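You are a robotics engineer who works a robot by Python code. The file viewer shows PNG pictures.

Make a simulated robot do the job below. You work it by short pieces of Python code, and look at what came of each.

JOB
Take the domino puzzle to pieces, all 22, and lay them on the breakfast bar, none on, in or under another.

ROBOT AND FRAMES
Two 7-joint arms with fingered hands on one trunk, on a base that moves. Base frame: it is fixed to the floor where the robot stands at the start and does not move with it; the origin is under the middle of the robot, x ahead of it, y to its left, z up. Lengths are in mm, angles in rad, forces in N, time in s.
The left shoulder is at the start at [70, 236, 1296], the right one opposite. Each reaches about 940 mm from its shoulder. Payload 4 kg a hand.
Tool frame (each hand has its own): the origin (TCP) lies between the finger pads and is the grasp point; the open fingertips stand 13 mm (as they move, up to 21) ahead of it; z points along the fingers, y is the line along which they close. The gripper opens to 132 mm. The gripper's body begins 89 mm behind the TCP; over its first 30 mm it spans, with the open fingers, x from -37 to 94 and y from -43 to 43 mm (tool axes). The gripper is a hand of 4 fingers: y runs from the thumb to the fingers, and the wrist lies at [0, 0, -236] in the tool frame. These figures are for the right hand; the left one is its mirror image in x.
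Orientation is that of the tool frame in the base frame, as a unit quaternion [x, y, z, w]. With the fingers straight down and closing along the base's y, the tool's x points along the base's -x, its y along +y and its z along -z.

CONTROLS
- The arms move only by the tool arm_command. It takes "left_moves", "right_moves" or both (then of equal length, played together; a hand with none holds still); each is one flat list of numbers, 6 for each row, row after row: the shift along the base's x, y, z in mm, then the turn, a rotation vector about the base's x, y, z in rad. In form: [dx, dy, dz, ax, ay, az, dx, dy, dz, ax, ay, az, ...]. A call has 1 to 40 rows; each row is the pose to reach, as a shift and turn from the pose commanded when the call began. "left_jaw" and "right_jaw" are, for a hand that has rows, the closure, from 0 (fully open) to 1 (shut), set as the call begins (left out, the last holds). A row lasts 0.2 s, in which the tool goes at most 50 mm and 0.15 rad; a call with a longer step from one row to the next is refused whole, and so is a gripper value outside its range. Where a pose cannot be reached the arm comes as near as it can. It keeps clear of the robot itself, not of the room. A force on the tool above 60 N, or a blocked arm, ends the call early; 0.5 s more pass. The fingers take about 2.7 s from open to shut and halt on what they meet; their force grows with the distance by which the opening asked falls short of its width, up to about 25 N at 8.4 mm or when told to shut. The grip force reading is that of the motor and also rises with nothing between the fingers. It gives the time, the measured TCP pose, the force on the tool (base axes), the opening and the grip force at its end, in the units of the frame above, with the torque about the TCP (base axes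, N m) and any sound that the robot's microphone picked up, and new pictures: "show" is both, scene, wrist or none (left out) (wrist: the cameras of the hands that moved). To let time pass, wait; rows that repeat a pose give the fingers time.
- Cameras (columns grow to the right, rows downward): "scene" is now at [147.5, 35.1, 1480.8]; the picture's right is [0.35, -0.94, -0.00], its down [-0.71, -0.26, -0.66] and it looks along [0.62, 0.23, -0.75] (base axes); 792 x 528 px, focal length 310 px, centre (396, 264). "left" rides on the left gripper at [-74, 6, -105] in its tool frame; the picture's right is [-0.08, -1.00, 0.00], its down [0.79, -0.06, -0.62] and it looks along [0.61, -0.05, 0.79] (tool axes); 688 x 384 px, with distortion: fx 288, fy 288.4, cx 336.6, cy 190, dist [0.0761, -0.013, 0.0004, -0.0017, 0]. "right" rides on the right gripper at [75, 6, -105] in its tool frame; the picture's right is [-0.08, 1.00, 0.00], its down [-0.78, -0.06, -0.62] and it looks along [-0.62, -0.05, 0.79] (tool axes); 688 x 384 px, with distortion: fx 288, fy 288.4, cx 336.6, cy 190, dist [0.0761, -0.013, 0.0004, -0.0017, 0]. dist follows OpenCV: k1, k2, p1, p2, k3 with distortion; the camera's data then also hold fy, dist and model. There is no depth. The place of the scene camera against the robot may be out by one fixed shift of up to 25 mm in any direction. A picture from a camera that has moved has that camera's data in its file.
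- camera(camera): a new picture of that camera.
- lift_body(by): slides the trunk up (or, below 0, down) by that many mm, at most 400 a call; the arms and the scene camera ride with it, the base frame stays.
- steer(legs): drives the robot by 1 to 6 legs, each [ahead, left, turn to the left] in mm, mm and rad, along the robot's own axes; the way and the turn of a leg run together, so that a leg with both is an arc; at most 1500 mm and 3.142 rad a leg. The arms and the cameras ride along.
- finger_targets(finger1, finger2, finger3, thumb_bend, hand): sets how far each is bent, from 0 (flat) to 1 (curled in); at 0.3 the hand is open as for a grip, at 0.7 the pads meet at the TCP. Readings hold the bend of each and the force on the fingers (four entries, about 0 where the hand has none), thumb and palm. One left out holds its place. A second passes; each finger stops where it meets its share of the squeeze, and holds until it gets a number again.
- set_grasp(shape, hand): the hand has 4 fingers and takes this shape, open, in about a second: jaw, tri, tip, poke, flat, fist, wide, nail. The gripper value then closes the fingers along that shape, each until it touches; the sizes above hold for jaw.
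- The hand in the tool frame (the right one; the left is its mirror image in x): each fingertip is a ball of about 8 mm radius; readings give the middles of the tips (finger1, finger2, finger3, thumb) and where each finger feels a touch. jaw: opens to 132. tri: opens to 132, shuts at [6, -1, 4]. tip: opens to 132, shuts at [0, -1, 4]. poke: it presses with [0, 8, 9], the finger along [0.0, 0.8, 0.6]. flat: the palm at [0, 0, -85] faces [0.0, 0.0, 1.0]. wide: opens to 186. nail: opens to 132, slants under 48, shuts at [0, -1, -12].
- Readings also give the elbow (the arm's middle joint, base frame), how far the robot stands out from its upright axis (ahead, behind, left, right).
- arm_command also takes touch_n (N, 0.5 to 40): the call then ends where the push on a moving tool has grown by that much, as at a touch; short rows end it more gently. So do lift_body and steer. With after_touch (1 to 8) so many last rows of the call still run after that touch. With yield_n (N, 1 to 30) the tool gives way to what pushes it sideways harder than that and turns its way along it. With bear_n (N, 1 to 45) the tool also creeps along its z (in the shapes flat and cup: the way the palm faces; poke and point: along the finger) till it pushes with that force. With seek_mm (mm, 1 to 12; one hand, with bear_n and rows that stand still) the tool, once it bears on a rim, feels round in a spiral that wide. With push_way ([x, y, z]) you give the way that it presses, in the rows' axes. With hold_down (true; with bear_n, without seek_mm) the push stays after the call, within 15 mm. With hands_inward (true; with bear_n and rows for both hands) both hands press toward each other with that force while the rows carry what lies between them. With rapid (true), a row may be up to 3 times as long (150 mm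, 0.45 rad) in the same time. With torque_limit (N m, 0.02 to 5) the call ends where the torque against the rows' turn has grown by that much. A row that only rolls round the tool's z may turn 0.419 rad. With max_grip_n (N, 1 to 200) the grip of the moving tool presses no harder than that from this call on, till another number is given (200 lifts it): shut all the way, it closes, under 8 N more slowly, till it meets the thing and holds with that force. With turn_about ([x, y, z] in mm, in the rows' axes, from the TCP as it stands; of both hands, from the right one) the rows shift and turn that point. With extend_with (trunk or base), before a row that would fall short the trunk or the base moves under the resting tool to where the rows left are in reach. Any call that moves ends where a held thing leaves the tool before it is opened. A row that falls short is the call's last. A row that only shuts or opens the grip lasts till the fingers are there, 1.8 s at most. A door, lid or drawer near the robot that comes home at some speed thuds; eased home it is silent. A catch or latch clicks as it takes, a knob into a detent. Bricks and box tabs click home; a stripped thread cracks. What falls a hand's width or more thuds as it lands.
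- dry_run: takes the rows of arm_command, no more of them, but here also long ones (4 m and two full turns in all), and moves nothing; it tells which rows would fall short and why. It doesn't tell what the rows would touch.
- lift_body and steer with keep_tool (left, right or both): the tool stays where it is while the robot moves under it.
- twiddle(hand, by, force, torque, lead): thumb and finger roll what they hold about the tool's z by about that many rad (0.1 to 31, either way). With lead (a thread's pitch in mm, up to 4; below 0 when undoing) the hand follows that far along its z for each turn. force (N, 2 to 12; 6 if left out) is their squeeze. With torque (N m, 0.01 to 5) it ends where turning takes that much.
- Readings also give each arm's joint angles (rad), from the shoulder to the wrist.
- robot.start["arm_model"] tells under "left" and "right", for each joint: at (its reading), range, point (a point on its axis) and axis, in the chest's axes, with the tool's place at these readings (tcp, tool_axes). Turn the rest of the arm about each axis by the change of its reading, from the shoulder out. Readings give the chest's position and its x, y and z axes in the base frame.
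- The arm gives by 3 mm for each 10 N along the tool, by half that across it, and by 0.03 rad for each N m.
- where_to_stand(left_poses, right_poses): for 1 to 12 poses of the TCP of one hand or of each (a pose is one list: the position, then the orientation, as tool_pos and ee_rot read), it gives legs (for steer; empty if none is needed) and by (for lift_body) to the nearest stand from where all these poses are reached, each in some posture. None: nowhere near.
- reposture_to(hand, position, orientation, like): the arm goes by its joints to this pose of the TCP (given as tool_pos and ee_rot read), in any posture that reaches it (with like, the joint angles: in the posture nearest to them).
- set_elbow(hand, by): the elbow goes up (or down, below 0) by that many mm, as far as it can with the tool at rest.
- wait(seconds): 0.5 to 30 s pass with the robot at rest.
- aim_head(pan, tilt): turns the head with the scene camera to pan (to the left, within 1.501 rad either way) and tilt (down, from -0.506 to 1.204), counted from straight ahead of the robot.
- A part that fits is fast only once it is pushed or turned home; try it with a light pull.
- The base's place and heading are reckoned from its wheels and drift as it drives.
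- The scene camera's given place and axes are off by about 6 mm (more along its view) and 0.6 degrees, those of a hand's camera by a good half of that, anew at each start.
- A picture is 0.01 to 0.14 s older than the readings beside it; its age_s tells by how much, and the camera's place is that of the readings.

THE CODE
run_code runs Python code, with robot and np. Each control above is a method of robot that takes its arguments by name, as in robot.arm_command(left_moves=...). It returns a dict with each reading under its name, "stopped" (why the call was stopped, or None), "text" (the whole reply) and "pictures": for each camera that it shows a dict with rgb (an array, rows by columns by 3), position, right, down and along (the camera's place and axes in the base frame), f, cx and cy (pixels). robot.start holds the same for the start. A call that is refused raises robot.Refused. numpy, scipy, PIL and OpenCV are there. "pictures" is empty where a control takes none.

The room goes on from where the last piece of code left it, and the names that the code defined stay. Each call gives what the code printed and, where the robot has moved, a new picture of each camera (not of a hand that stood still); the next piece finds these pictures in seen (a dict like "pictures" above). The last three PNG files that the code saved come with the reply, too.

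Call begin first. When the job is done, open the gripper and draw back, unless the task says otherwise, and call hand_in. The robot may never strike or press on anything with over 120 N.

Request:
begin()

```text
The code runs in /workdir/runs/start0.
time: 0.0
left_tool_pos: [568.2, 359.2, 1118.9]
left_ee_rot: [0.0, 1.0, -0.001, -0.001]
left_wrist_force: [-0.5, 0.0, 0.6]
left_ft_torque: [0.02, 0.0, 0.02]
left_width: 131.6
left_grip_force: 0.0
left_shape: jaw
left_bend: [0.3, 0.3, 0.3, 0.3]
left_finger forces: [0.0, 0.0, 0.0, 0.0, 0.1, 0.1]
left_fingertips: [[-23.2, 74.4, 4.8], [-0.2, 74.3, 5.1], [23.6, 74.2, 5.1], [-0.4, -76.3, 4.4]]
left_joint angles: [-0.721, 2.503, 0.559, 1.593, -1.138, 0.637, -2.388]
left_elbow: [281.0, 429.1, 1496.2]
right_tool_pos: [446.8, -186.6, 1171.6]
right_ee_rot: [0.0, 1.0, 0.0, 0.0]
right_wrist_force: [-0.1, 0.7, -0.2]
right_ft_torque: [0.01, 0.0, -0.01]
right_width: 132.1
right_grip_force: 0.1
right_shape: jaw
right_bend: [0.3, 0.3, 0.3, 0.3]
right_finger forces: [0.1, 0.0, 0.0, 0.1, 0.0, 0.0]
right_fingertips: [[23.4, 73.6, 5.0], [0.4, 73.3, 4.8], [-22.5, 73.4, 5.1], [0.0, -74.8, 3.6]]
right_joint angles: [-0.56, 2.555, 0.888, 2.093, -1.138, 0.675, 1.368]
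right_elbow: [248.6, -405.9, 1542.2]
trunk travel left (down, up): [-775.0, 165.0]
robot x, y, heading: [1.0, -0.5, 0.002]
stands out: [668.0, 288.0, 513.0, 487.0]
chest position: [4.4, 0.4, 1294.5]
chest axes: [[1.0, 0.0, -0.0034], [0.0, 1.0, -0.0005], [0.0034, 0.0005, 1.0]]
head pan, tilt: [0.356, 0.848]
at 0 s; pictures: scene, right, left
```

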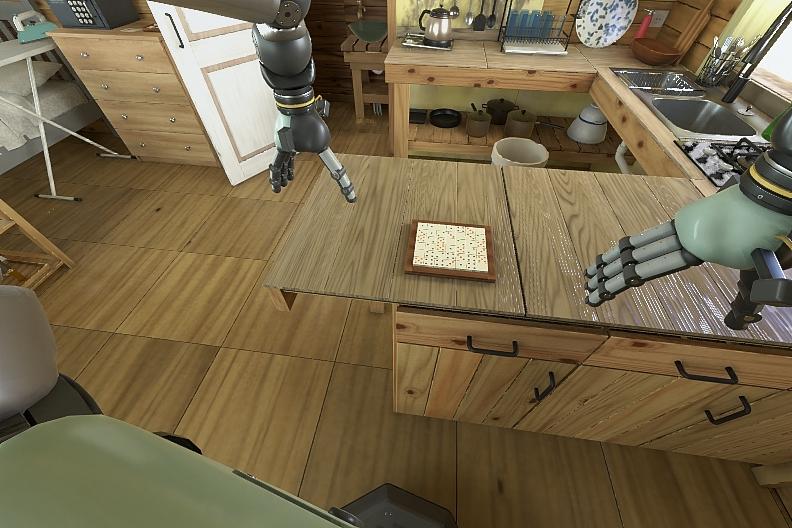

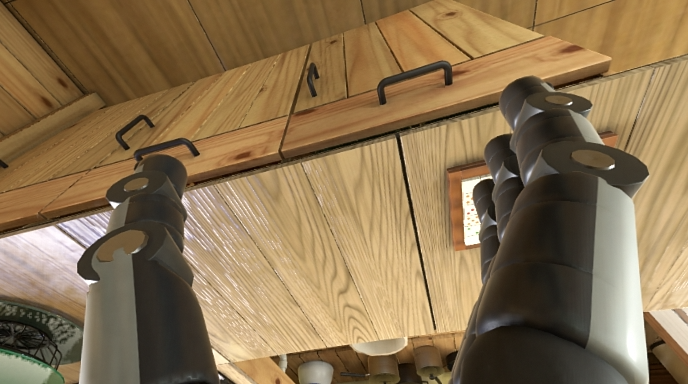

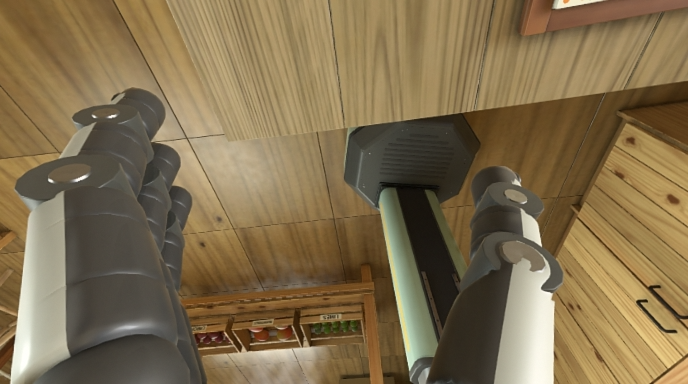

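```python
from PIL import Image
import cv2, os, json
S=robot.start
print(S.keys())
for k,p in S['pictures'].items():
    print(k,{a:(b if a!='rgb' else b.shape) for a,b in p.items()})
im=S['pictures']['scene']['rgb']
Image.fromarray(im[195:305,385:520]).resize((1080,880),Image.LANCZOS).save('a.png')
print(S['arm_model'])
print(S['text'])
```

```text
dict_keys(['stopped', 'text', 'time', 'left_tool_pos', 'left_ee_rot', 'left_wrist_force', 'left_ft_torque', 'left_width', 'left_grip_force', 'left_shape', 'left_bend', 'left_finger forces', 'left_fingertips', 'left_joint angles', 'left_elbow', 'right_tool_pos', 'right_ee_rot', 'right_wrist_force', 'right_ft_torque', 'right_width', 'right_grip_force', 'right_shape', 'right_bend', 'right_finger forces', 'right_fingertips', 'right_joint angles', 'right_elbow', 'trunk travel left (down, up)', 'robot x, y, heading', 'stands out', 'chest position', 'chest axes', 'head pan, tilt', 'pictures', 'arm_model'])
scene {'position': array([ 147.5,   35.1, 1480.8]), 'right': array([ 3.485e-01, -9.373e-01, -7.000e-04]), 'down': array([-0.7052, -0.2617, -0.659 ]), 'along': array([ 0.6175,  0.2302, -0.7522]), 'f': 310.1, 'cx': 396.0, 'cy': 264.0, 'age_s': 0.039, 'rgb': (528, 792, 3)}
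right {'position': array([ 372. , -180.8, 1276.5]), 'right': array([7.75e-02, 9.97e-01, 2.00e-04]), 'down': array([ 0.7857, -0.0612,  0.6156]), 'along': array([ 0.6138, -0.0476, -0.788 ]), 'f': 288.0, 'cx': 336.6, 'cy': 190.0, 'fy': 288.4, 'dist': array([ 0.0761, -0.013 ,  0.0004, -0.0017,  0.    ]), 'model': 'radial', 'age_s': 0.039, 'rgb': (384, 688, 3)}
left {'position': array([ 643.3,  364.1, 1222.3]), 'right': array([ 7.76e-02, -9.97e-01,  4.00e-04]), 'down': array([-0.7835, -0.0607,  0.6185]), 'along': array([-0.6165, -0.0483, -0.7859]), 'f': 288.0, 'cx': 336.6, 'cy': 190.0, 'fy': 288.4, 'dist': array([ 0.0761, -0.013 ,  0.0004, -0.0017,  0.    ]), 'model': 'radial', 'age_s': 0.023, 'rgb': (384, 688, 3)}
{'left': {'at': [-0.72134, 2.50298, 0.55903, 1.59366, -1.13726, 0.63652, -2.38726], 'range': [[-1.15192, 2.96706], [-0.40143, 2.56563], [-2.56563, 2.56563], [0.03491, 2.51327], [-1.46608, 1.46608], [-2.00713, 2.00713], [-3.00197, 3.00197]], 'point': [[65.6, 161.7, 0.6], [65.6, 234.9, 0.6], [120.7, 297.0, 63.7], [275.7, 428.5, 200.7], [526.6, 323.9, 126.0], [558.9, 357.9, 63.1], [559.2, 357.9, 8.1]], 'axis': [[0.0, -1.0, -0.0005], [0.7532, 0.0003, -0.6578], [-0.5282, -0.5958, -0.605], [0.067, 0.6811, -0.7291], [-0.5474, -0.5859, -0.5976], [-0.7289, 0.6846, -0.0036], [-0.0053, -0.0004, 1.0]], 'slides': [False, False, False, False, False, False, False], 'tcp': [560.1, 358.0, -173.2], 'tool_axes': [[-1.0, -0.0002, -0.0053], [-0.0002, 1.0, 0.0004], [0.0053, 0.0004, -1.0]]}, 'right': {'at': [-0.55955, 2.55516, 0.8889, 2.09282, -1.13813, 0.67474, 1.36799], 'range': [[-1.15192, 2.96706], [-0.40143, 2.56563], [-2.56563, 2.56563], [0.03491, 2.51327], [-1.46608, 1.46608], [-2.00713, 2.00713], [-3.00197, 3.00197]], 'point': [[65.6, -162.8, 0.4], [65.6, -236.1, 0.4], [111.5, -293.8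, 74.1], [242.3, -408.2, 247.0], [389.8, -178.7, 175.9], [438.2, -188.5, 114.9], [438.5, -188.5, 59.9]], 'axis': [[0.0, -1.0, -0.0005], [-0.8492, -0.0002, 0.528], [0.4398, -0.5538, 0.7071], [-0.4752, 0.5246, 0.7064], [0.7612, -0.1575, 0.6291], [0.2014, 0.9795, 0.0016], [0.0057, 0.0005, -1.0]], 'slides': [False, False, False, False, False, False, False], 'tcp': [439.6, -188.4, -121.5], 'tool_axes': [[-1.0, -0.0001, -0.0057], [-0.0001, 1.0, 0.0005], [0.0057, 0.0005, -1.0]]}}
time: 0.0
left_tool_pos: [568.2, 359.2, 1118.9]
left_ee_rot: [0.0, 1.0, -0.001, -0.001]
left_wrist_force: [-0.5, 0.0, 0.6]
left_ft_torque: [0.02, 0.0, 0.02]
left_width: 131.6
left_grip_force: 0.0
left_shape: jaw
left_bend: [0.3, 0.3, 0.3, 0.3]
left_finger forces: [0.0, 0.0, 0.0, 0.0, 0.1, 0.1]
left_fingertips: [[-23.2, 74.4, 4.8], [-0.2, 74.3, 5.1], [23.6, 74.2, 5.1], [-0.4, -76.3, 4.4]]
left_joint angles: [-0.721, 2.503, 0.559, 1.593, -1.138, 0.637, -2.388]
left_elbow: [281.0, 429.1, 1496.2]
right_tool_pos: [446.8, -186.6, 1171.6]
right_ee_rot: [0.0, 1.0, 0.0, 0.0]
right_wrist_force: [-0.1, 0.7, -0.2]
right_ft_torque: [0.01, 0.0, -0.01]
right_width: 132.1
right_grip_force: 0.1
right_shape: jaw
right_bend: [0.3, 0.3, 0.3, 0.3]
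right_finger forces: [0.1, 0.0, 0.0, 0.1, 0.0, 0.0]
right_fingertips: [[23.4, 73.6, 5.0], [0.4, 73.3, 4.8], [-22.5, 73.4, 5.1], [0.0, -74.8, 3.6]]
right_joint angles: [-0.56, 2.555, 0.888, 2.093, -1.138, 0.675, 1.368]
right_elbow: [248.6, -405.9, 1542.2]
trunk travel left (down, up): [-775.0, 165.0]
robot x, y, heading: [1.0, -0.5, 0.002]
stands out: [668.0, 288.0, 513.0, 487.0]
chest position: [4.4, 0.4, 1294.5]
chest axes: [[1.0, 0.0, -0.0034], [0.0, 1.0, -0.0005], [0.0034, 0.0005, 1.0]]
head pan, tilt: [0.356, 0.848]
at 0 s; pictures: a.png
```

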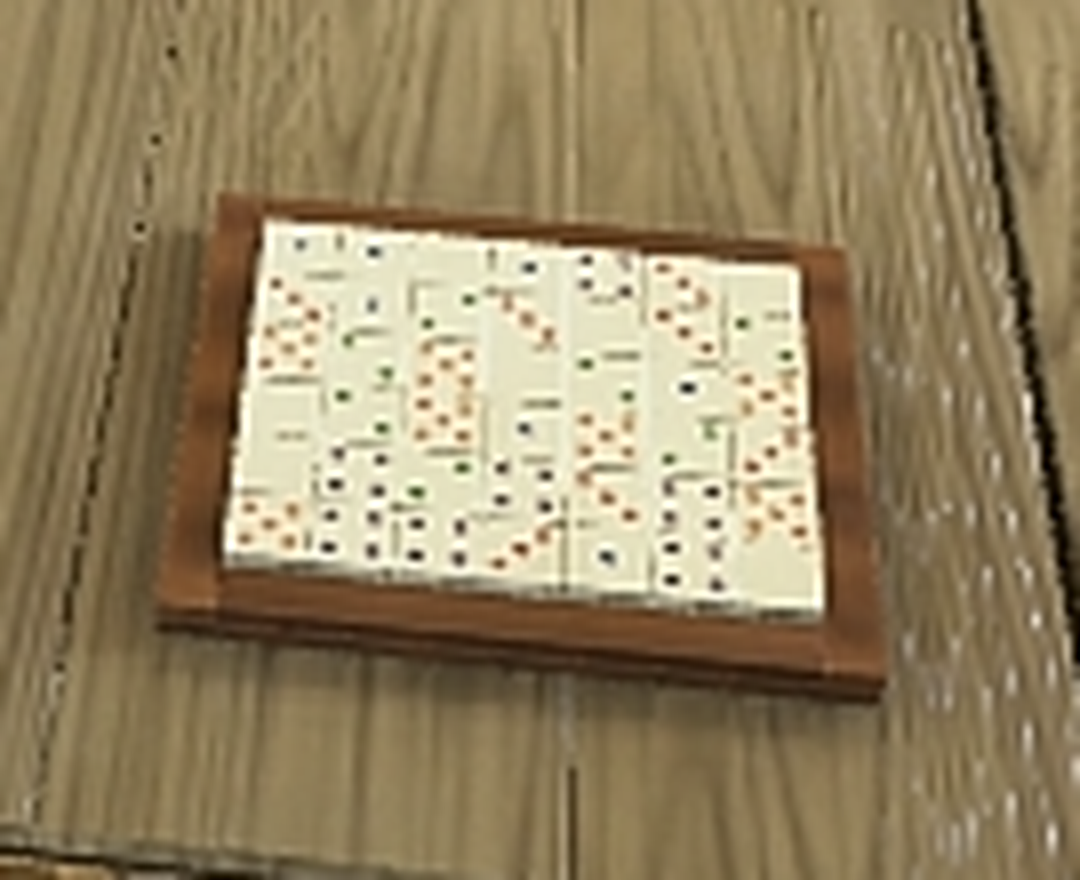

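```python
from scipy.spatial.transform import Rotation as Rot
def Kd(p):
    K=np.array([[p['f'],0,p['cx']],[0,p.get('fy',p['f']),p['cy']],[0,0,1.]])
    return K,np.array(p.get('dist',np.zeros(5)),float)
def Rc(p):
    M=np.array([p['right'],p['down'],p['along']],float)
    u,s,vt=np.linalg.svd(M); return u@vt
def ray(p,uv):
    K,d=Kd(p)
    n=cv2.undistortPoints(np.array(uv,float).reshape(-1,1,2),K,d).reshape(-1,2)
    v=np.c_[n,np.ones(len(n))]@Rc(p)
    return v/np.linalg.norm(v,axis=1,keepdims=True)
def onz(p,uv,z):
    v=ray(p,uv); o=np.array(p['position'],float)
    return o+v*((z-o[2])/v[:,2])[:,None]
def proj(p,P):
    K,d=Kd(p); P=np.array(P,float).reshape(-1,3)
    c=(P-np.array(p['position']))@Rc(p).T
    x=c[:,0]/c[:,2];y=c[:,1]/c[:,2];r2=x*x+y*y
    k=1+d[0]*r2+d[1]*r2*r2
    xd=x*k+2*d[2]*x*y+d[3]*(r2+2*x*x); yd=y*k+d[2]*(r2+2*y*y)+2*d[3]*x*y
    return np.c_[K[0,0]*xd+K[0,2],K[1,1]*yd+K[1,2]]
def tri(obs):
    A=np.zeros((3,3));b=np.zeros(3)
    for p,uv in obs:
        v=ray(p,uv)[0];M=np.eye(3)-np.outer(v,v);A+=M;b+=M@np.array(p['position'])
    X=np.linalg.solve(A,b)
    return X,[np.round(proj(p,X)[0]-uv,1) for p,uv in obs]
P0=S['pictures']
print(tri([(P0['scene'],(495.5,280)),(P0['right'],(447,168))]))
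print(tri([(P0['scene'],(404.5,271)),(P0['left'],(524,30))]))
print(tri([(P0['scene'],(263,286)),(P0['left'],(227,140))]))
print(tri([(P0['scene'],(491,226)),(P0['right'],(454,250))]))
for z in (880,900,920,950):
    print(z,onz(P0['scene'],[(404.5,271),(495.5,280),(491,226),(412,219.5),(263,286),(330,154),(700,178),(790,343)],z).round(0).tolist())
```

```text
(array([640.37297462, -27.91607757, 908.15184781]), [array([0. , 3.9]), array([2. , 5.6])])
(array([601.61037306, 183.71737519, 909.50969933]), [array([-0.4,  0.2]), array([ 1.5, -0.8])])
(array([454.96384613, 487.37448585, 893.27792021]), [array([-0.3, -0.1]), array([ 0.5, -0.2])])
(array([835.96572456,  13.90832235, 903.02589358]), [array([-0.6,  2. ]), array([0.4, 3. ])])
880 [[626.0, 191.0, 880.0], [677.0, -29.0, 880.0], [873.0, 13.0, 880.0], [820.0, 236.0, 880.0], [462.0, 497.0, 880.0], [1067.0, 641.0, 880.0], [1364.0, -614.0, 880.0], [722.0, -635.0, 880.0]]
900 [[610.0, 185.0, 900.0], [659.0, -27.0, 900.0], [849.0, 14.0, 900.0], [798.0, 229.0, 900.0], [451.0, 481.0, 900.0], [1037.0, 621.0, 900.0], [1324.0, -593.0, 900.0], [703.0, -613.0, 900.0]]
920 [[594.0, 180.0, 920.0], [642.0, -25.0, 920.0], [824.0, 14.0, 920.0], [776.0, 222.0, 920.0], [441.0, 466.0, 920.0], [1006.0, 600.0, 920.0], [1283.0, -571.0, 920.0], [684.0, -591.0, 920.0]]
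950 [[570.0, 173.0, 950.0], [615.0, -22.0, 950.0], [788.0, 15.0, 950.0], [742.0, 212.0, 950.0], [425.0, 443.0, 950.0], [960.0, 570.0, 950.0], [1223.0, -539.0, 950.0], [655.0, -557.0, 950.0]]
at 0 s; pictures: none, as the robot has not moved
```

```python
last=S
def upd(r):
    global last
    if 'left_tool_pos' in r: last=r
    return r
def pose(h):
    return np.array(last[h+'_tool_pos'],float),Rot.from_quat(last[h+'_ee_rot'])
def Rdown(yaw,tilt=0.0):
    # yaw about base z ; tilt: fingers lean toward tool -x (base +x at yaw 0)
    return Rot.from_rotvec([0,0,yaw])*Rot.from_rotvec([0,-tilt,0])*Rot.from_quat([0,1,0,0])
def rows_to(h,p,R=None,step=40,astep=0.13,p0=None,R0=None):
    a,b=pose(h)
    if p0 is None:p0=a
    if R0 is None:R0=b
    d=np.array(p,float)-p0
    rv=np.zeros(3) if R is None else (R*R0.inv()).as_rotvec()
    n=int(max(1,np.ceil(np.linalg.norm(d)/step),np.ceil(np.linalg.norm(rv)/astep)))
    return [np.r_[d*(i+1)/n,rv*(i+1)/n] for i in range(n)]
def flat(rows): return [float(x) for r in rows for x in r]
def goto(h,p,R=None,step=40,astep=0.13,jaw=None,**kw):
    rows=rows_to(h,p,R,step,astep)
    a={h+'_moves':flat(rows)}
    if jaw is not None:a[h+'_jaw']=jaw
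    r=upd(robot.arm_command(**a,**kw))
    if r['stopped']:print('STOP',r['stopped'])
    return r
def dry(h,p,R=None):
    return robot.dry_run(**{h+'_moves':flat(rows_to(h,p,R))})['text']
R=Rdown(0.22,0.66)
print(R.as_matrix().round(2))
cam=np.array([728,100,1140.])
p=cam-R.apply([-74,6,-105])
print(p, R.apply([0.61,-0.05,0.79]))
print(dry('left',p,R))
```

```text
[[-0.77 -0.22  0.6 ]
 [-0.17  0.98  0.13]
 [-0.61  0.   -0.79]]
[ 735.08458692   95.43606424 1011.68016865] [ 0.01331907 -0.04825649 -0.99809514]
left hand would fall short: row 5, 6, 7, 8, 9 (row 5: joint 1, 2 at its end (1 is at the shoulder); short by 5.0 mm and 0.017 rad; another posture of the arm reaches the last pose; with extend_with the robot looks for a place from which the rows are in reach)
left fingertips at the last pose, as now bent (base frame): [[738.0, 172.0, 1022.0], [720.0, 168.0, 1008.0], [702.0, 164.0, 994.0], [752.0, 21.0, 1008.0]]
at 0 s; pictures: scene
```

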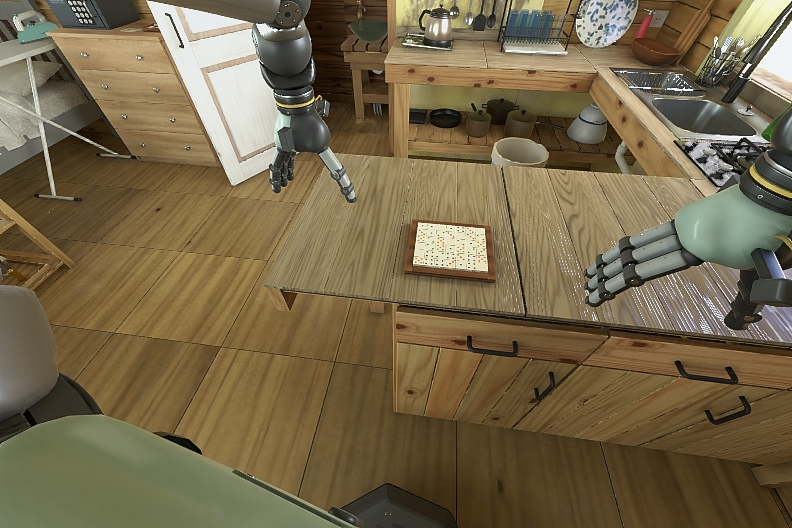

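```python
def PQ(p,R): return [float(x) for x in np.r_[p,R.as_quat()]]
print(robot.where_to_stand(left_poses=[PQ(p,R)])['text'])
L=[PQ([728,100,910],Rdown(0.22+a)) for a in (0,1.57,-1.57)]+[PQ(p,R),PQ([650,350,910],Rdown(0.22)),PQ([900,400,910],Rdown(0.22))]
print(robot.where_to_stand(left_poses=L)['text'])
L=[PQ([728,100,910],Rdown(0.22+a)) for a in (0,1.57,-1.57)]+[PQ([720,-250,910],Rdown(0.22)),PQ([900,-200,910],Rdown(0.22))]
print(robot.where_to_stand(right_poses=L)['text'])
print(json.dumps(S['arm_model'])[:100])
```

```text
legs: []
by: 0.0
legs: [[225.0, 0.0, 0.0], [0.0, 0.0, -0.262]]
by: -100.0
legs: [[225.0, 0.0, 0.0], [0.0, 0.0, 0.262]]
by: 0.0
{"left": {"at": [-0.72134, 2.50298, 0.55903, 1.59366, -1.13726, 0.63652, -2.38726], "range": [[-1.15
at 0 s; pictures: scene
```

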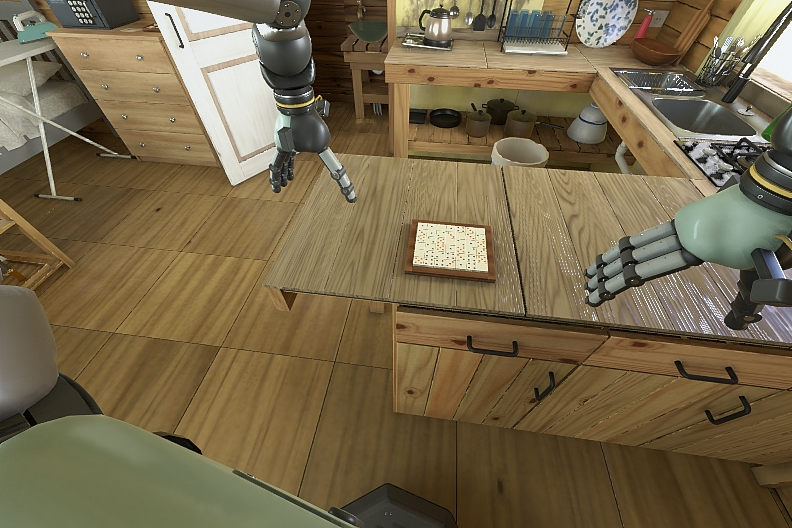

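```python
from scipy.optimize import least_squares
AM=S['arm_model']
def fk(h,q):
    m=AM[h];R=np.eye(3);t=np.zeros(3);pts=[]
    for i in range(7):
        ax=np.array(m['axis'][i]);ax=ax/np.linalg.norm(ax);pt=np.array(m['point'][i])
        pts.append(R@pt+t)
        Ri=Rot.from_rotvec(ax*(q[i]-m['at'][i])).as_matrix()
        t=R@(pt-Ri@pt)+t;R=R@Ri
    return R@np.array(m['tcp'])+t,R@np.array(m['tool_axes']).T,np.array(pts)
def ik(h,p,R,q0=None,w=0.5):
    rg=np.array(AM[h]['range']);mid=rg.mean(1);half=(rg[:,1]-rg[:,0])/2
    if q0 is None:q0=mid
    def f(q):
        a,b,_=fk(h,q)
        return np.r_[a-p,300*Rot.from_matrix(b@R.as_matrix().T).as_rotvec(),w*((q-mid)/half)**3]
    s=least_squares(f,np.clip(q0,rg[:,0]+1e-3,rg[:,1]-1e-3),bounds=(rg[:,0],rg[:,1]),max_nfev=60)
    return s.x,np.linalg.norm(s.fun[:6]),np.min(np.minimum(s.x-rg[:,0],rg[:,1]-s.x))
import time
rng=np.random.default_rng(0)
def best(h,p,R,n=5):
    rg=np.array(AM[h]['range']);out=[]
    for k in range(n):
        q,e,m=ik(h,p,R,rg[:,0]+(rg[:,1]-rg[:,0])*rng.uniform(.15,.85,7),w=3)
        if e<2: out.append((m,q))
    return max(out,key=lambda x:x[0]) if out else None
t0=time.time()
for dz in (-390,-540):
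  for x in (450,550,650):
    for yaw in (0,1.57,-1.57,3.14):
        b=best('right',np.array([x,-100,dz]),Rdown(yaw),3)
        print(dz,x,yaw,None if b is None else (round(b[0],2),b[1].round(2),fk('right',b[1])[2][3].round()))
print(time.time()-t0)
```

```text
-390 450 0 (np.float64(0.36), array([ 1.77,  0.4 , -2.08,  1.93, -1.1 ,  0.03,  1.49]), array([ 393., -346.,   51.]))
-390 450 1.57 None
-390 450 -1.57 None
-390 450 3.14 None
-390 550 0 None
-390 550 1.57 (np.float64(0.35), array([ 1.73,  0.3 , -2.09,  1.53, -1.11,  0.17, -0.34]), array([ 403., -314.,   40.]))
-390 550 -1.57 (np.float64(0.25), array([ 1.67,  0.33, -1.98,  1.51, -1.2 ,  0.12,  2.75]), array([ 403., -322.,   22.]))
-390 550 3.14 None
-390 650 0 (np.float64(0.31), array([ 1.65,  0.09, -2.12,  0.95, -1.16,  0.38,  0.91]), array([ 414., -242.,   12.]))
-390 650 1.57 (np.float64(0.31), array([ 1.65,  0.09, -2.12,  0.95, -1.16,  0.38, -0.66]), array([ 414., -242.,   12.]))
-390 650 -1.57 (np.float64(0.24), array([ 1.61,  0.1 , -2.03,  0.91, -1.23,  0.3 ,  2.42]), array([ 414., -244.,    1.]))
-390 650 3.14 (np.float64(0.09), array([ 0.73, -0.11, -0.35,  1.16,  0.47, -1.92,  1.46]), array([ 318., -189., -236.]))
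-540 450 0 (np.float64(0.37), array([ 1.31,  0.39, -1.96,  1.62, -1.09, -0.26,  1.21]), array([ 384., -341.,  -96.]))
-540 450 1.57 (np.float64(0.37), array([ 1.31,  0.39, -1.96,  1.62, -1.09, -0.26, -0.36]), array([ 384., -341.,  -95.]))
-540 450 -1.57 (np.float64(0.28), array([ 1.22,  0.42, -1.82,  1.6 , -1.19, -0.33,  2.73]), array([ 372., -350., -120.]))
-540 450 3.14 (np.float64(0.39), array([ 1.33,  0.38, -1.99,  1.62, -1.07, -0.24, -1.91]), array([ 386., -339.,  -90.]))
-540 550 0 (np.float64(0.36), array([ 1.31,  0.26, -1.91,  1.19, -1.11, -0.09,  0.96]), array([ 395., -297.,  -97.]))
-540 550 1.57 (np.float64(0.36), array([ 1.31,  0.26, -1.91,  1.19, -1.1 , -0.09, -0.61]), array([ 395., -297.,  -97.]))
-540 550 -1.57 (np.float64(0.31), array([ 0.34, -0.08, -0.36,  1.34,  0.38, -1.7 , -0.02]), array([ 208., -198., -316.]))
-540 550 3.14 (np.float64(0.31), array([ 0.35, -0.08, -0.39,  1.33,  0.53, -1.7 ,  1.44]), array([ 212., -197., -314.]))
-540 650 0 (np.float64(0.36), array([ 0.84, -0.04, -0.29,  0.57, -0.84, -1.32, -0.52]), array([ 345., -212., -207.]))
-540 650 1.57 (np.float64(0.37), array([ 0.88, -0.03, -0.35,  0.51, -0.91, -1.26, -2.01]), array([ 353., -214., -196.]))
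-540 650 -1.57 (np.float64(0.36), array([ 0.83, -0.05, -0.28,  0.58, -0.82, -1.33,  1.03]), array([ 343., -212., -210.]))
-540 650 3.14 (np.float64(0.27), array([ 0.67, -0.13, -0.18,  0.82, -0.1 , -1.5 ,  1.89]), array([ 305., -184., -248.]))
14.406821250915527
at 0 s; pictures: none, as the robot has not moved
```

```python
r=upd(robot.lift_body(by=100))
r=upd(robot.steer(legs=[[0,0,0.226],[150,0,0]]))
print(r['text'])
r=upd(robot.aim_head(pan=0,tilt=0.9))
```

```text
time: 4.8
left_tool_pos: [615.1, 512.6, 1218.2]
left_ee_rot: [-0.114, 0.993, 0.0, -0.002]
left_wrist_force: [-0.3, -0.6, -0.1]
left_ft_torque: [-0.03, -0.01, -0.01]
left_width: 131.6
left_grip_force: 0.0
left_shape: jaw
left_bend: [0.3, 0.3, 0.3, 0.3]
left_finger forces: [0.0, 0.0, 0.1, 0.0, 0.1, 0.1]
left_fingertips: [[-23.2, 74.4, 4.8], [-0.2, 74.3, 5.1], [23.6, 74.2, 5.1], [-0.4, -76.3, 4.4]]
left_joint angles: [-0.714, 2.506, 0.553, 1.593, -1.136, 0.644, -2.388]
left_elbow: [319.6, 513.3, 1594.6]
right_tool_pos: [620.9, -46.8, 1270.8]
right_ee_rot: [-0.114, 0.993, -0.001, -0.002]
right_wrist_force: [-0.2, 0.4, -0.1]
right_ft_torque: [-0.01, 0.03, 0.02]
right_width: 132.1
right_grip_force: 0.1
right_shape: jaw
right_bend: [0.3, 0.3, 0.3, 0.3]
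right_finger forces: [0.1, 0.0, 0.0, 0.1, 0.0, 0.1]
right_fingertips: [[23.4, 73.6, 5.0], [0.4, 73.3, 4.8], [-22.5, 73.4, 5.1], [0.0, -74.8, 3.6]]
right_joint angles: [-0.555, 2.555, 0.89, 2.091, -1.141, 0.682, 1.365]
right_elbow: [474.0, -307.3, 1641.6]
trunk travel left (down, up): [-873.0, 67.0]
robot x, y, heading: [140.3, 32.7, 0.234]
stands out: [670.0, 288.0, 512.0, 487.0]
chest position: [147.9, 35.9, 1393.1]
chest axes: [[0.9741, 0.226, -0.0048], [-0.226, 0.9741, -0.0005], [0.0046, 0.0015, 1.0]]
head pan, tilt: [0.356, 0.848]
at 6 s; pictures: scene, right, left
```

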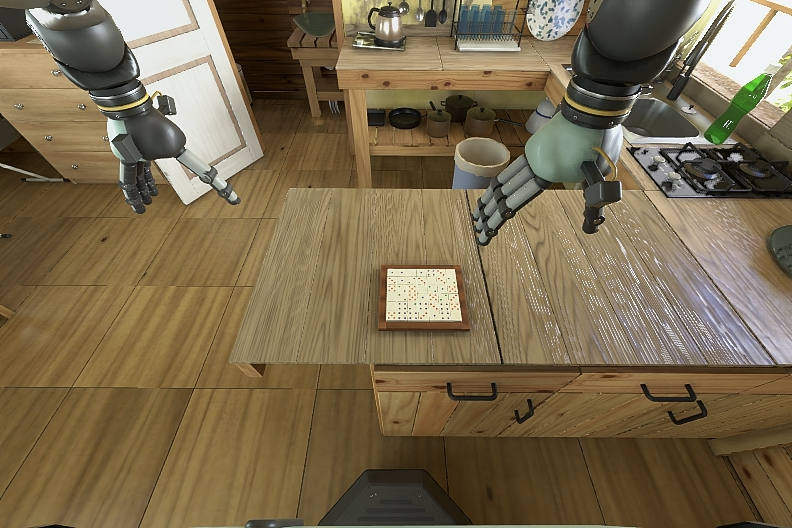

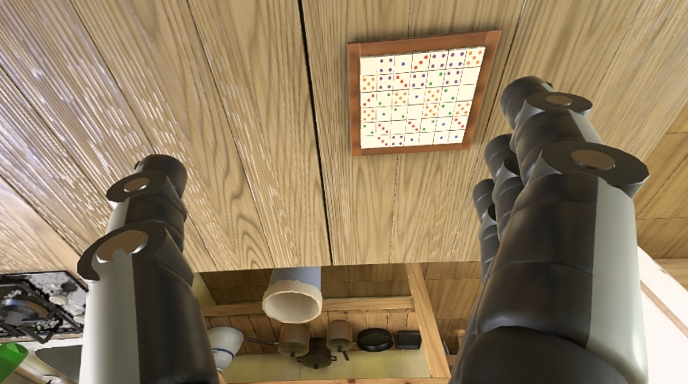

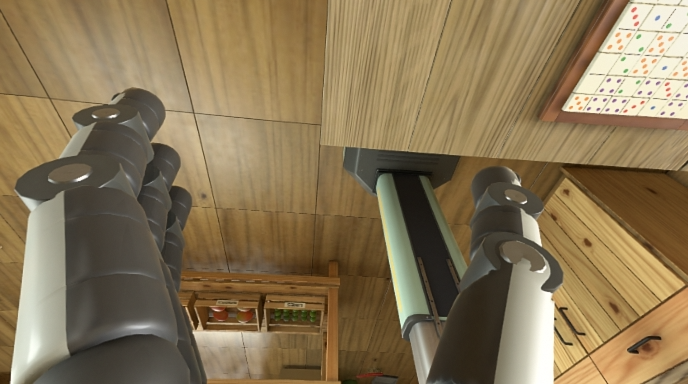

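```python
def chest(p,R):
    C=np.array(last['chest axes']);return C@(np.array(p)-np.array(last['chest position'])),Rot.from_matrix(C)*R
Y0=0.226
p=np.array([680,90,1060.]);R=Rdown(Y0)
q,e,m=ik('right',*chest(p,R),np.array([1.4,0.35,-1.95,1.5,-1.1,-0.1,1.0]),w=3);print(q.round(2),e,m)
r=upd(robot.reposture_to(hand='right',position=p.tolist(),orientation=R.as_quat().tolist(),like=q.tolist()))
print(r['text'])
```

```text
[ 1.88  0.25 -2.1   1.63 -1.11  0.28  1.37] 0.017349145063349544 0.36096268524173225
time: 12.6
left_tool_pos: [612.6, 512.4, 1218.5]
left_ee_rot: [-0.114, 0.993, -0.001, -0.001]
left_wrist_force: [0.4, 0.0, 0.2]
left_ft_torque: [-0.01, 0.01, 0.02]
left_width: 131.6
left_grip_force: 0.2
left_shape: jaw
left_bend: [0.3, 0.3, 0.3, 0.3]
left_finger forces: [0.0, 0.0, 0.0, 0.0, 0.0, 0.1]
left_fingertips: [[-23.2, 74.4, 4.8], [-0.2, 74.3, 5.1], [23.6, 74.2, 5.1], [-0.4, -76.3, 4.4]]
left_joint angles: [-0.717, 2.501, 0.564, 1.595, -1.145, 0.637, -2.389]
left_elbow: [316.3, 513.4, 1593.5]
right_tool_pos: [680.6, 89.9, 1060.2]
right_ee_rot: [-0.113, 0.994, -0.001, 0.002]
right_wrist_force: [0.9, 0.6, 0.0]
right_ft_torque: [0.0, 0.0, 0.0]
right_width: 132.1
right_grip_force: 0.0
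right_shape: jaw
right_bend: [0.3, 0.3, 0.3, 0.3]
right_finger forces: [0.0, 0.0, 0.1, 0.0, 0.1, 0.1]
right_fingertips: [[23.4, 73.6, 5.0], [0.4, 73.3, 4.8], [-22.5, 73.4, 5.1], [0.0, -74.8, 3.6]]
right_joint angles: [1.855, 0.269, -2.047, 1.639, -1.155, 0.243, 1.356]
right_elbow: [603.5, -170.0, 1477.1]
trunk travel left (down, up): [-873.0, 67.0]
robot x, y, heading: [140.1, 32.7, 0.234]
stands out: [668.0, 288.0, 515.0, 375.0]
chest position: [146.5, 37.0, 1393.8]
chest axes: [[0.9741, 0.226, -0.0039], [-0.226, 0.9741, -0.0008], [0.0036, 0.0017, 1.0]]
head pan, tilt: [0.002, 0.899]
at 13 s; pictures: scene, right
```

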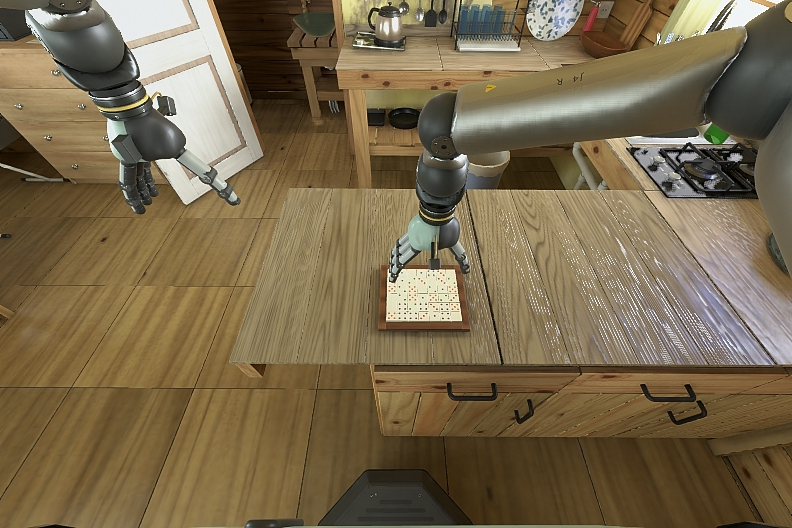

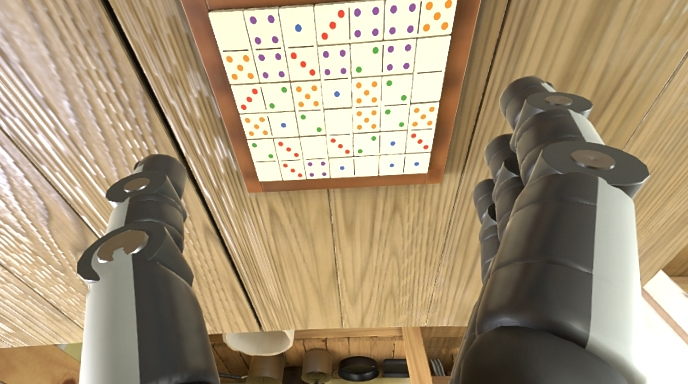

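```python
views=[seen['right']]
def big(p,box=None,s=2,name='a.png'):
    im=p['rgb']
    if box: im=im[box[1]:box[3],box[0]:box[2]]
    Image.fromarray(cv2.resize(np.ascontiguousarray(im),None,fx=s,fy=s,interpolation=cv2.INTER_CUBIC)).save(name)
def campose(h,c,R):
    return np.array(c)-R.apply([75 if h=='right' else -74,6,-105])
R=Rdown(Y0,-0.45)
p=campose('right',[690,92,1090],R);print(p)
print(dry('right',p,R))
r=goto('right',p,R,show='wrist')
views.append(r['pictures']['right'])
big(views[-1],(130,20,560,384),3)
```

```text
[712.65069457  91.05147068 962.83063919]
right hand would fall short: row 4 (row 4: joint 3 at its end (1 is at the shoulder); short by 9.0 mm and 0.035 rad; another posture of the arm reaches the last pose; with extend_with the robot looks for a place from which the rows are in reach)
right fingertips at the last pose, as now bent (base frame): [[673.0, 158.0, 968.0], [693.0, 163.0, 958.0], [714.0, 167.0, 948.0], [727.0, 18.0, 959.0]]
at 15 s; pictures: scene, right, a.png
```

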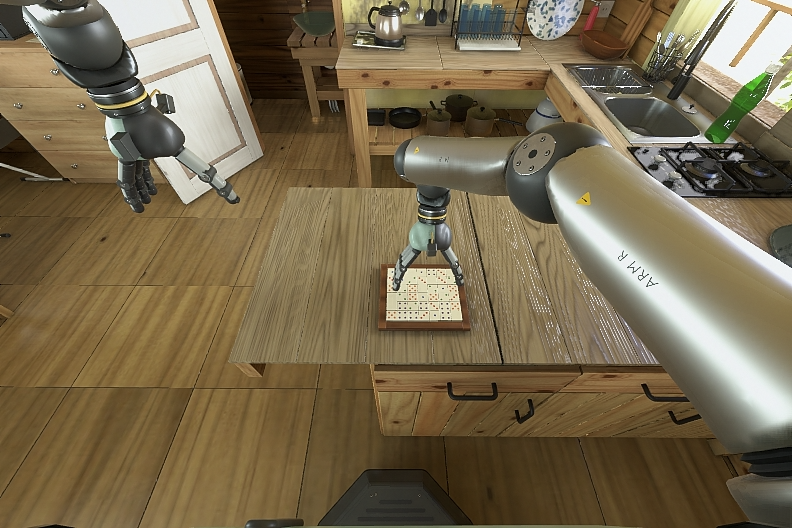

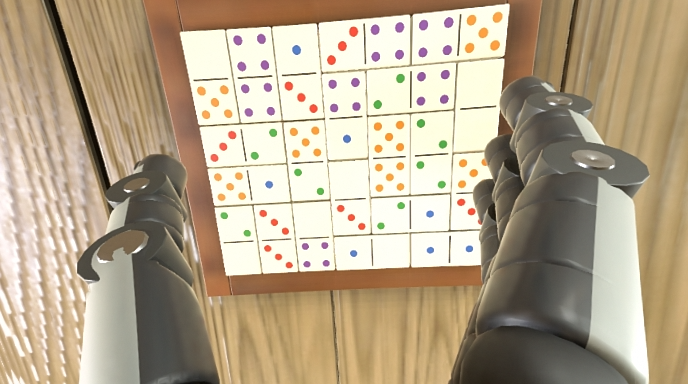

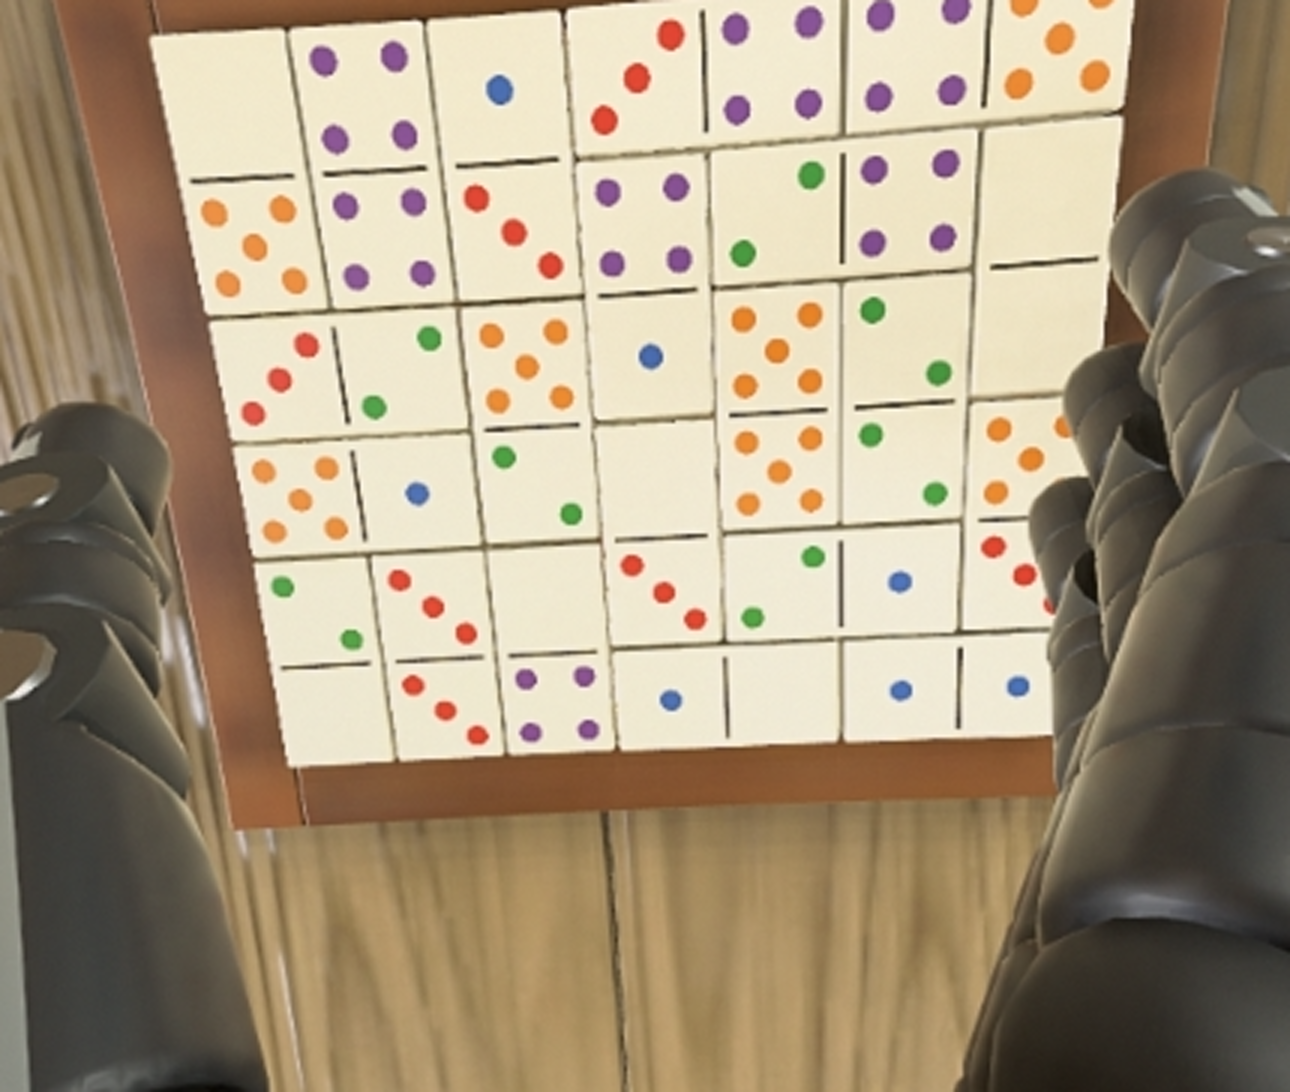

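```python
v0,v1=views
for n,a,b in [('dom far R',(259.5,181),(226.5,275.5)),('dom near R',(208,11),(180.5,32)),('rim far R',(247.5,192),(207.5,296)),('pip 1 c2r0',(297.7,28.5),(296.5,50)),('pip c3r5',(341.8,168.3),(353.5,253.5)),('pip c3r2',(337,93.8),(347,138.7))]:
    print(n,tri([(v0,a),(v1,b)]))
r=goto('right',[700,60,1030],Rdown(Y0))
R=Rdown(Y0+1.45,1.0)
ex=np.array([np.cos(Y0),np.sin(Y0),0]);ey=np.array([-np.sin(Y0),np.cos(Y0),0]);ez=np.array([0,0,1.])
c=np.array([728,100,960.])-ey*260-ex*20
p=campose('right',c,R);print(p)
print(dry('right',p,R))
```

```text
dom far R (array([805.66845031,  24.15474754, 911.237967  ]), [array([-0.6,  0.7]), array([ 1., -1.])])
dom near R (array([653.11001554,  -7.85181376, 915.60350426]), [array([-0.7,  0.3]), array([ 1. , -0.2])])
rim far R (array([828.4701674 ,   9.30519829, 905.29119779]), [array([-0.5,  0.8]), array([ 1. , -1.3])])
pip 1 c2r0 (array([652.16381581,  57.22937934, 918.74742095]), [array([ 0.2, -0. ]), array([-0.3,  0. ])])
pip c3r5 (array([776.57059126, 111.05683624, 908.2471905 ]), [array([0.3, 0. ]), array([-0.4, -0.1])])
pip c3r2 (array([696.46713543,  93.44643981, 914.72219258]), [array([0.1, 0. ]), array([-0.2, -0. ])])
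[759.20313777 -29.07530612 966.37858174]
every row is in reach
right fingertips at the last pose, as now bent (base frame): [[688.0, -45.0, 944.0], [686.0, -33.0, 963.0], [685.0, -21.0, 983.0], [835.0, -18.0, 964.0]]
at 16 s; pictures: scene, right
```

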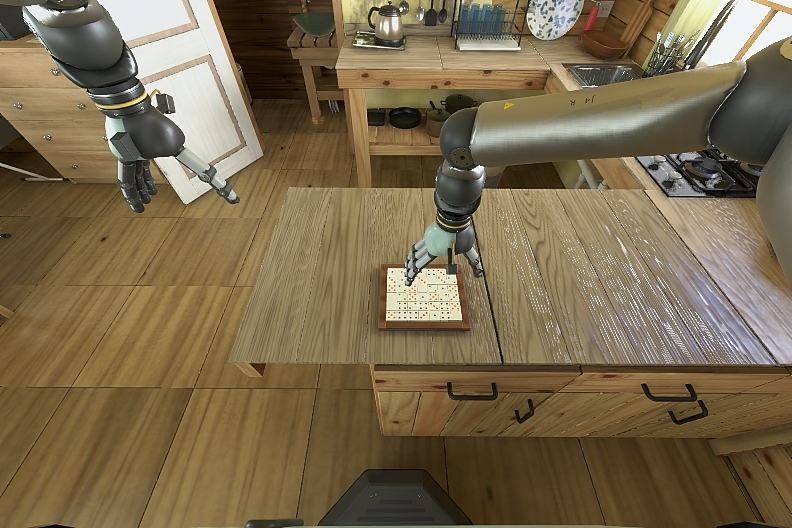

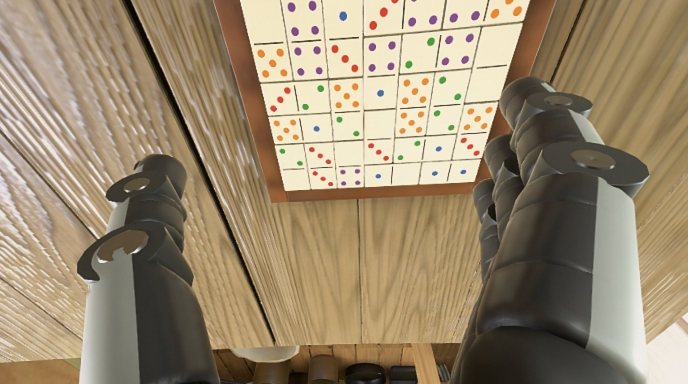

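```python
views.append(seen['right'])
r=goto('right',p+[0,-30,70],R)
r=goto('right',p,R,step=20,touch_n=5)
r=upd(robot.wait(seconds=0.5))
v=robot.camera(camera='right')['pictures']['right'];views.append(v)
im=v['rgb'][::-1,::-1]
Image.fromarray(cv2.resize(np.ascontiguousarray(im[200:350,150:560]),None,fx=3.5,fy=3.5,interpolation=cv2.INTER_CUBIC)).save('a.png')
print(last['right_tool_pos'],last['right_joint angles'])
```

```text
[760.2, -29.0, 966.9] [1.396, 0.89, -2.122, 1.333, -0.115, 0.791, -0.614]
at 24 s; pictures: scene, right, a.png
```

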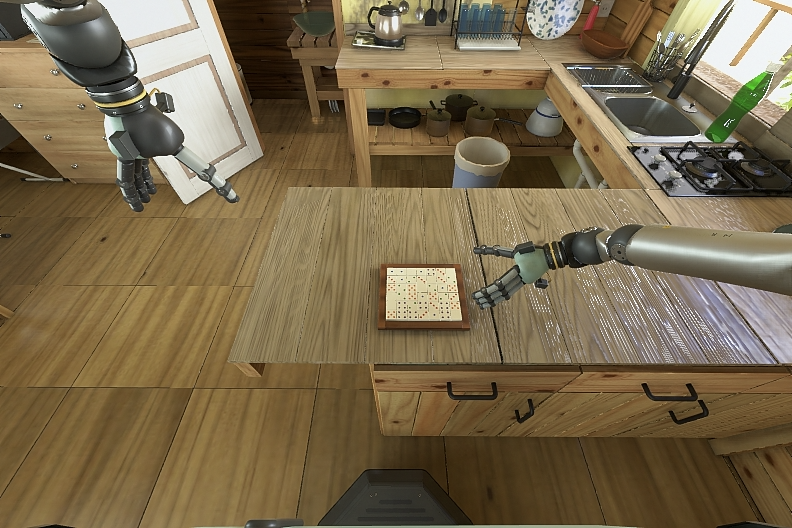

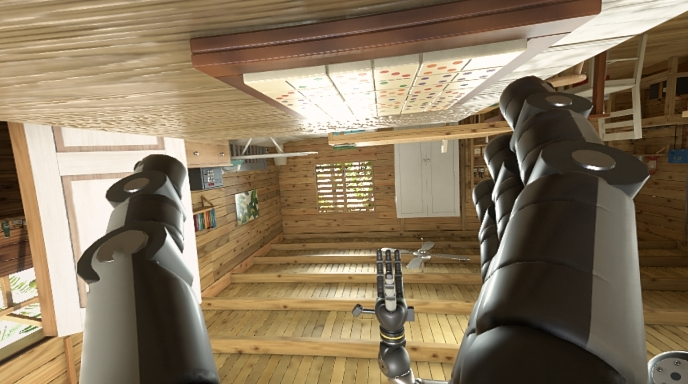

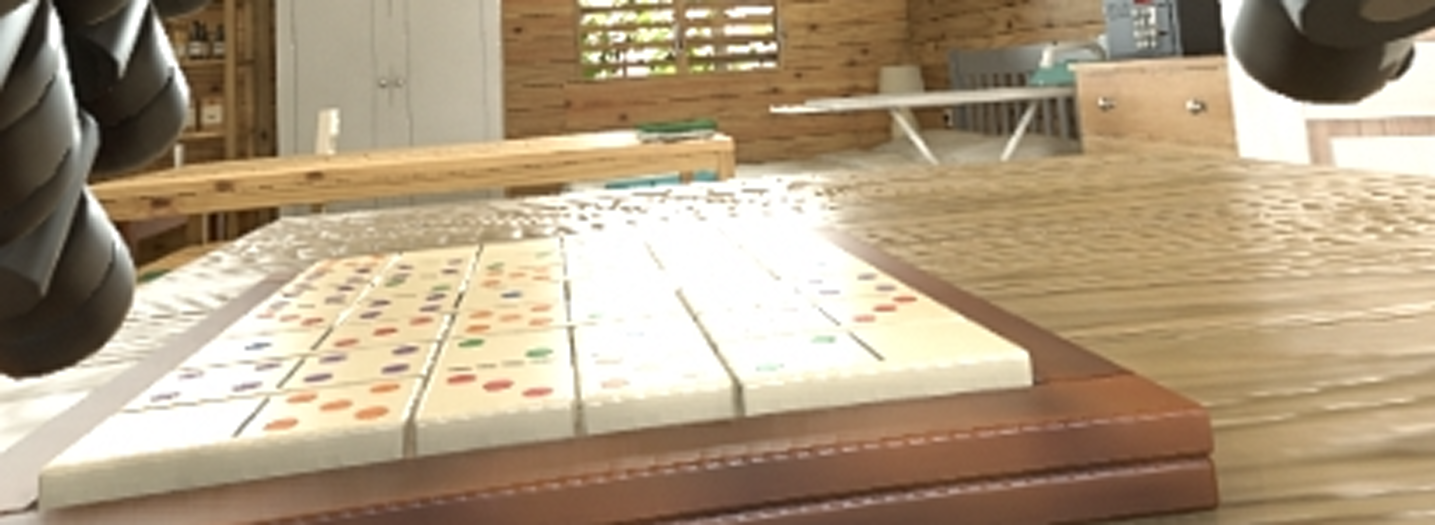

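```python
side=v
Image.fromarray(cv2.resize(np.ascontiguousarray(v['rgb'][::-1,::-1][270:384,350:520]),None,fx=8,fy=8,interpolation=cv2.INTER_CUBIC)).save('a.png')
def snap(h,w=0.5):
    if w: upd(robot.wait(seconds=w))
    v=dict(robot.camera(camera=h)['pictures'][h]);v['tp'],v['tR']=pose(h);return v
r=goto('right',p+[0,0,80],R)
cal=[]
C0=np.array([722,95,913.])
def lookpose(h,target,yaw,tilt,dist,off=0.0):
    R=Rdown(yaw,tilt)
    al=R.apply([-0.62,-0.05,0.79] if h=='right' else [0.61,-0.05,0.79])
    dn=R.apply([-0.78,-0.06,-0.62] if h=='right' else [0.79,-0.06,-0.62])
    d=al-off*dn;d/=np.linalg.norm(d)
    return campose(h,np.array(target)-d*dist,R),R
for yaw,tilt,dist,off in [(1.45,0,220,0.15),(1.45,-0.4,200,0.1),(0.8,-0.3,200,0.15),(0,-0.2,200,0.2),(0,0.1,260,0.3),(-0.7,0,220,0.2),(-1.3,0,220,0.2),(0,0,230,0.25)]:
    p,R=lookpose('right',C0,Y0+yaw,tilt,dist,off)
    t=dry('right',p,R).split('\n')[0]
    print(p.round(),t[:100])
    if p[2]<960: continue
    r=goto('right',p,R)
    cal.append(snap('right'))
Image.fromarray(np.vstack([np.hstack([c['rgb'] for c in cal[i:i+2]]) for i in range(0,len(cal)-1,2)])).save('b.png')
```

```text
[723.  61. 999.] every row is in reach
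[720.  90. 984.] every row is in reach
[719.  94. 986.] every row is in reach
[721.  96. 988.] every row is in reach
[ 688.   89. 1047.] every row is in reach
[ 701.  108. 1004.] every row is in reach
[ 712.  118. 1004.] every row is in reach
[ 703.   92. 1018.] every row is in reach
at 45 s; pictures: scene, right, a.png, b.png
```

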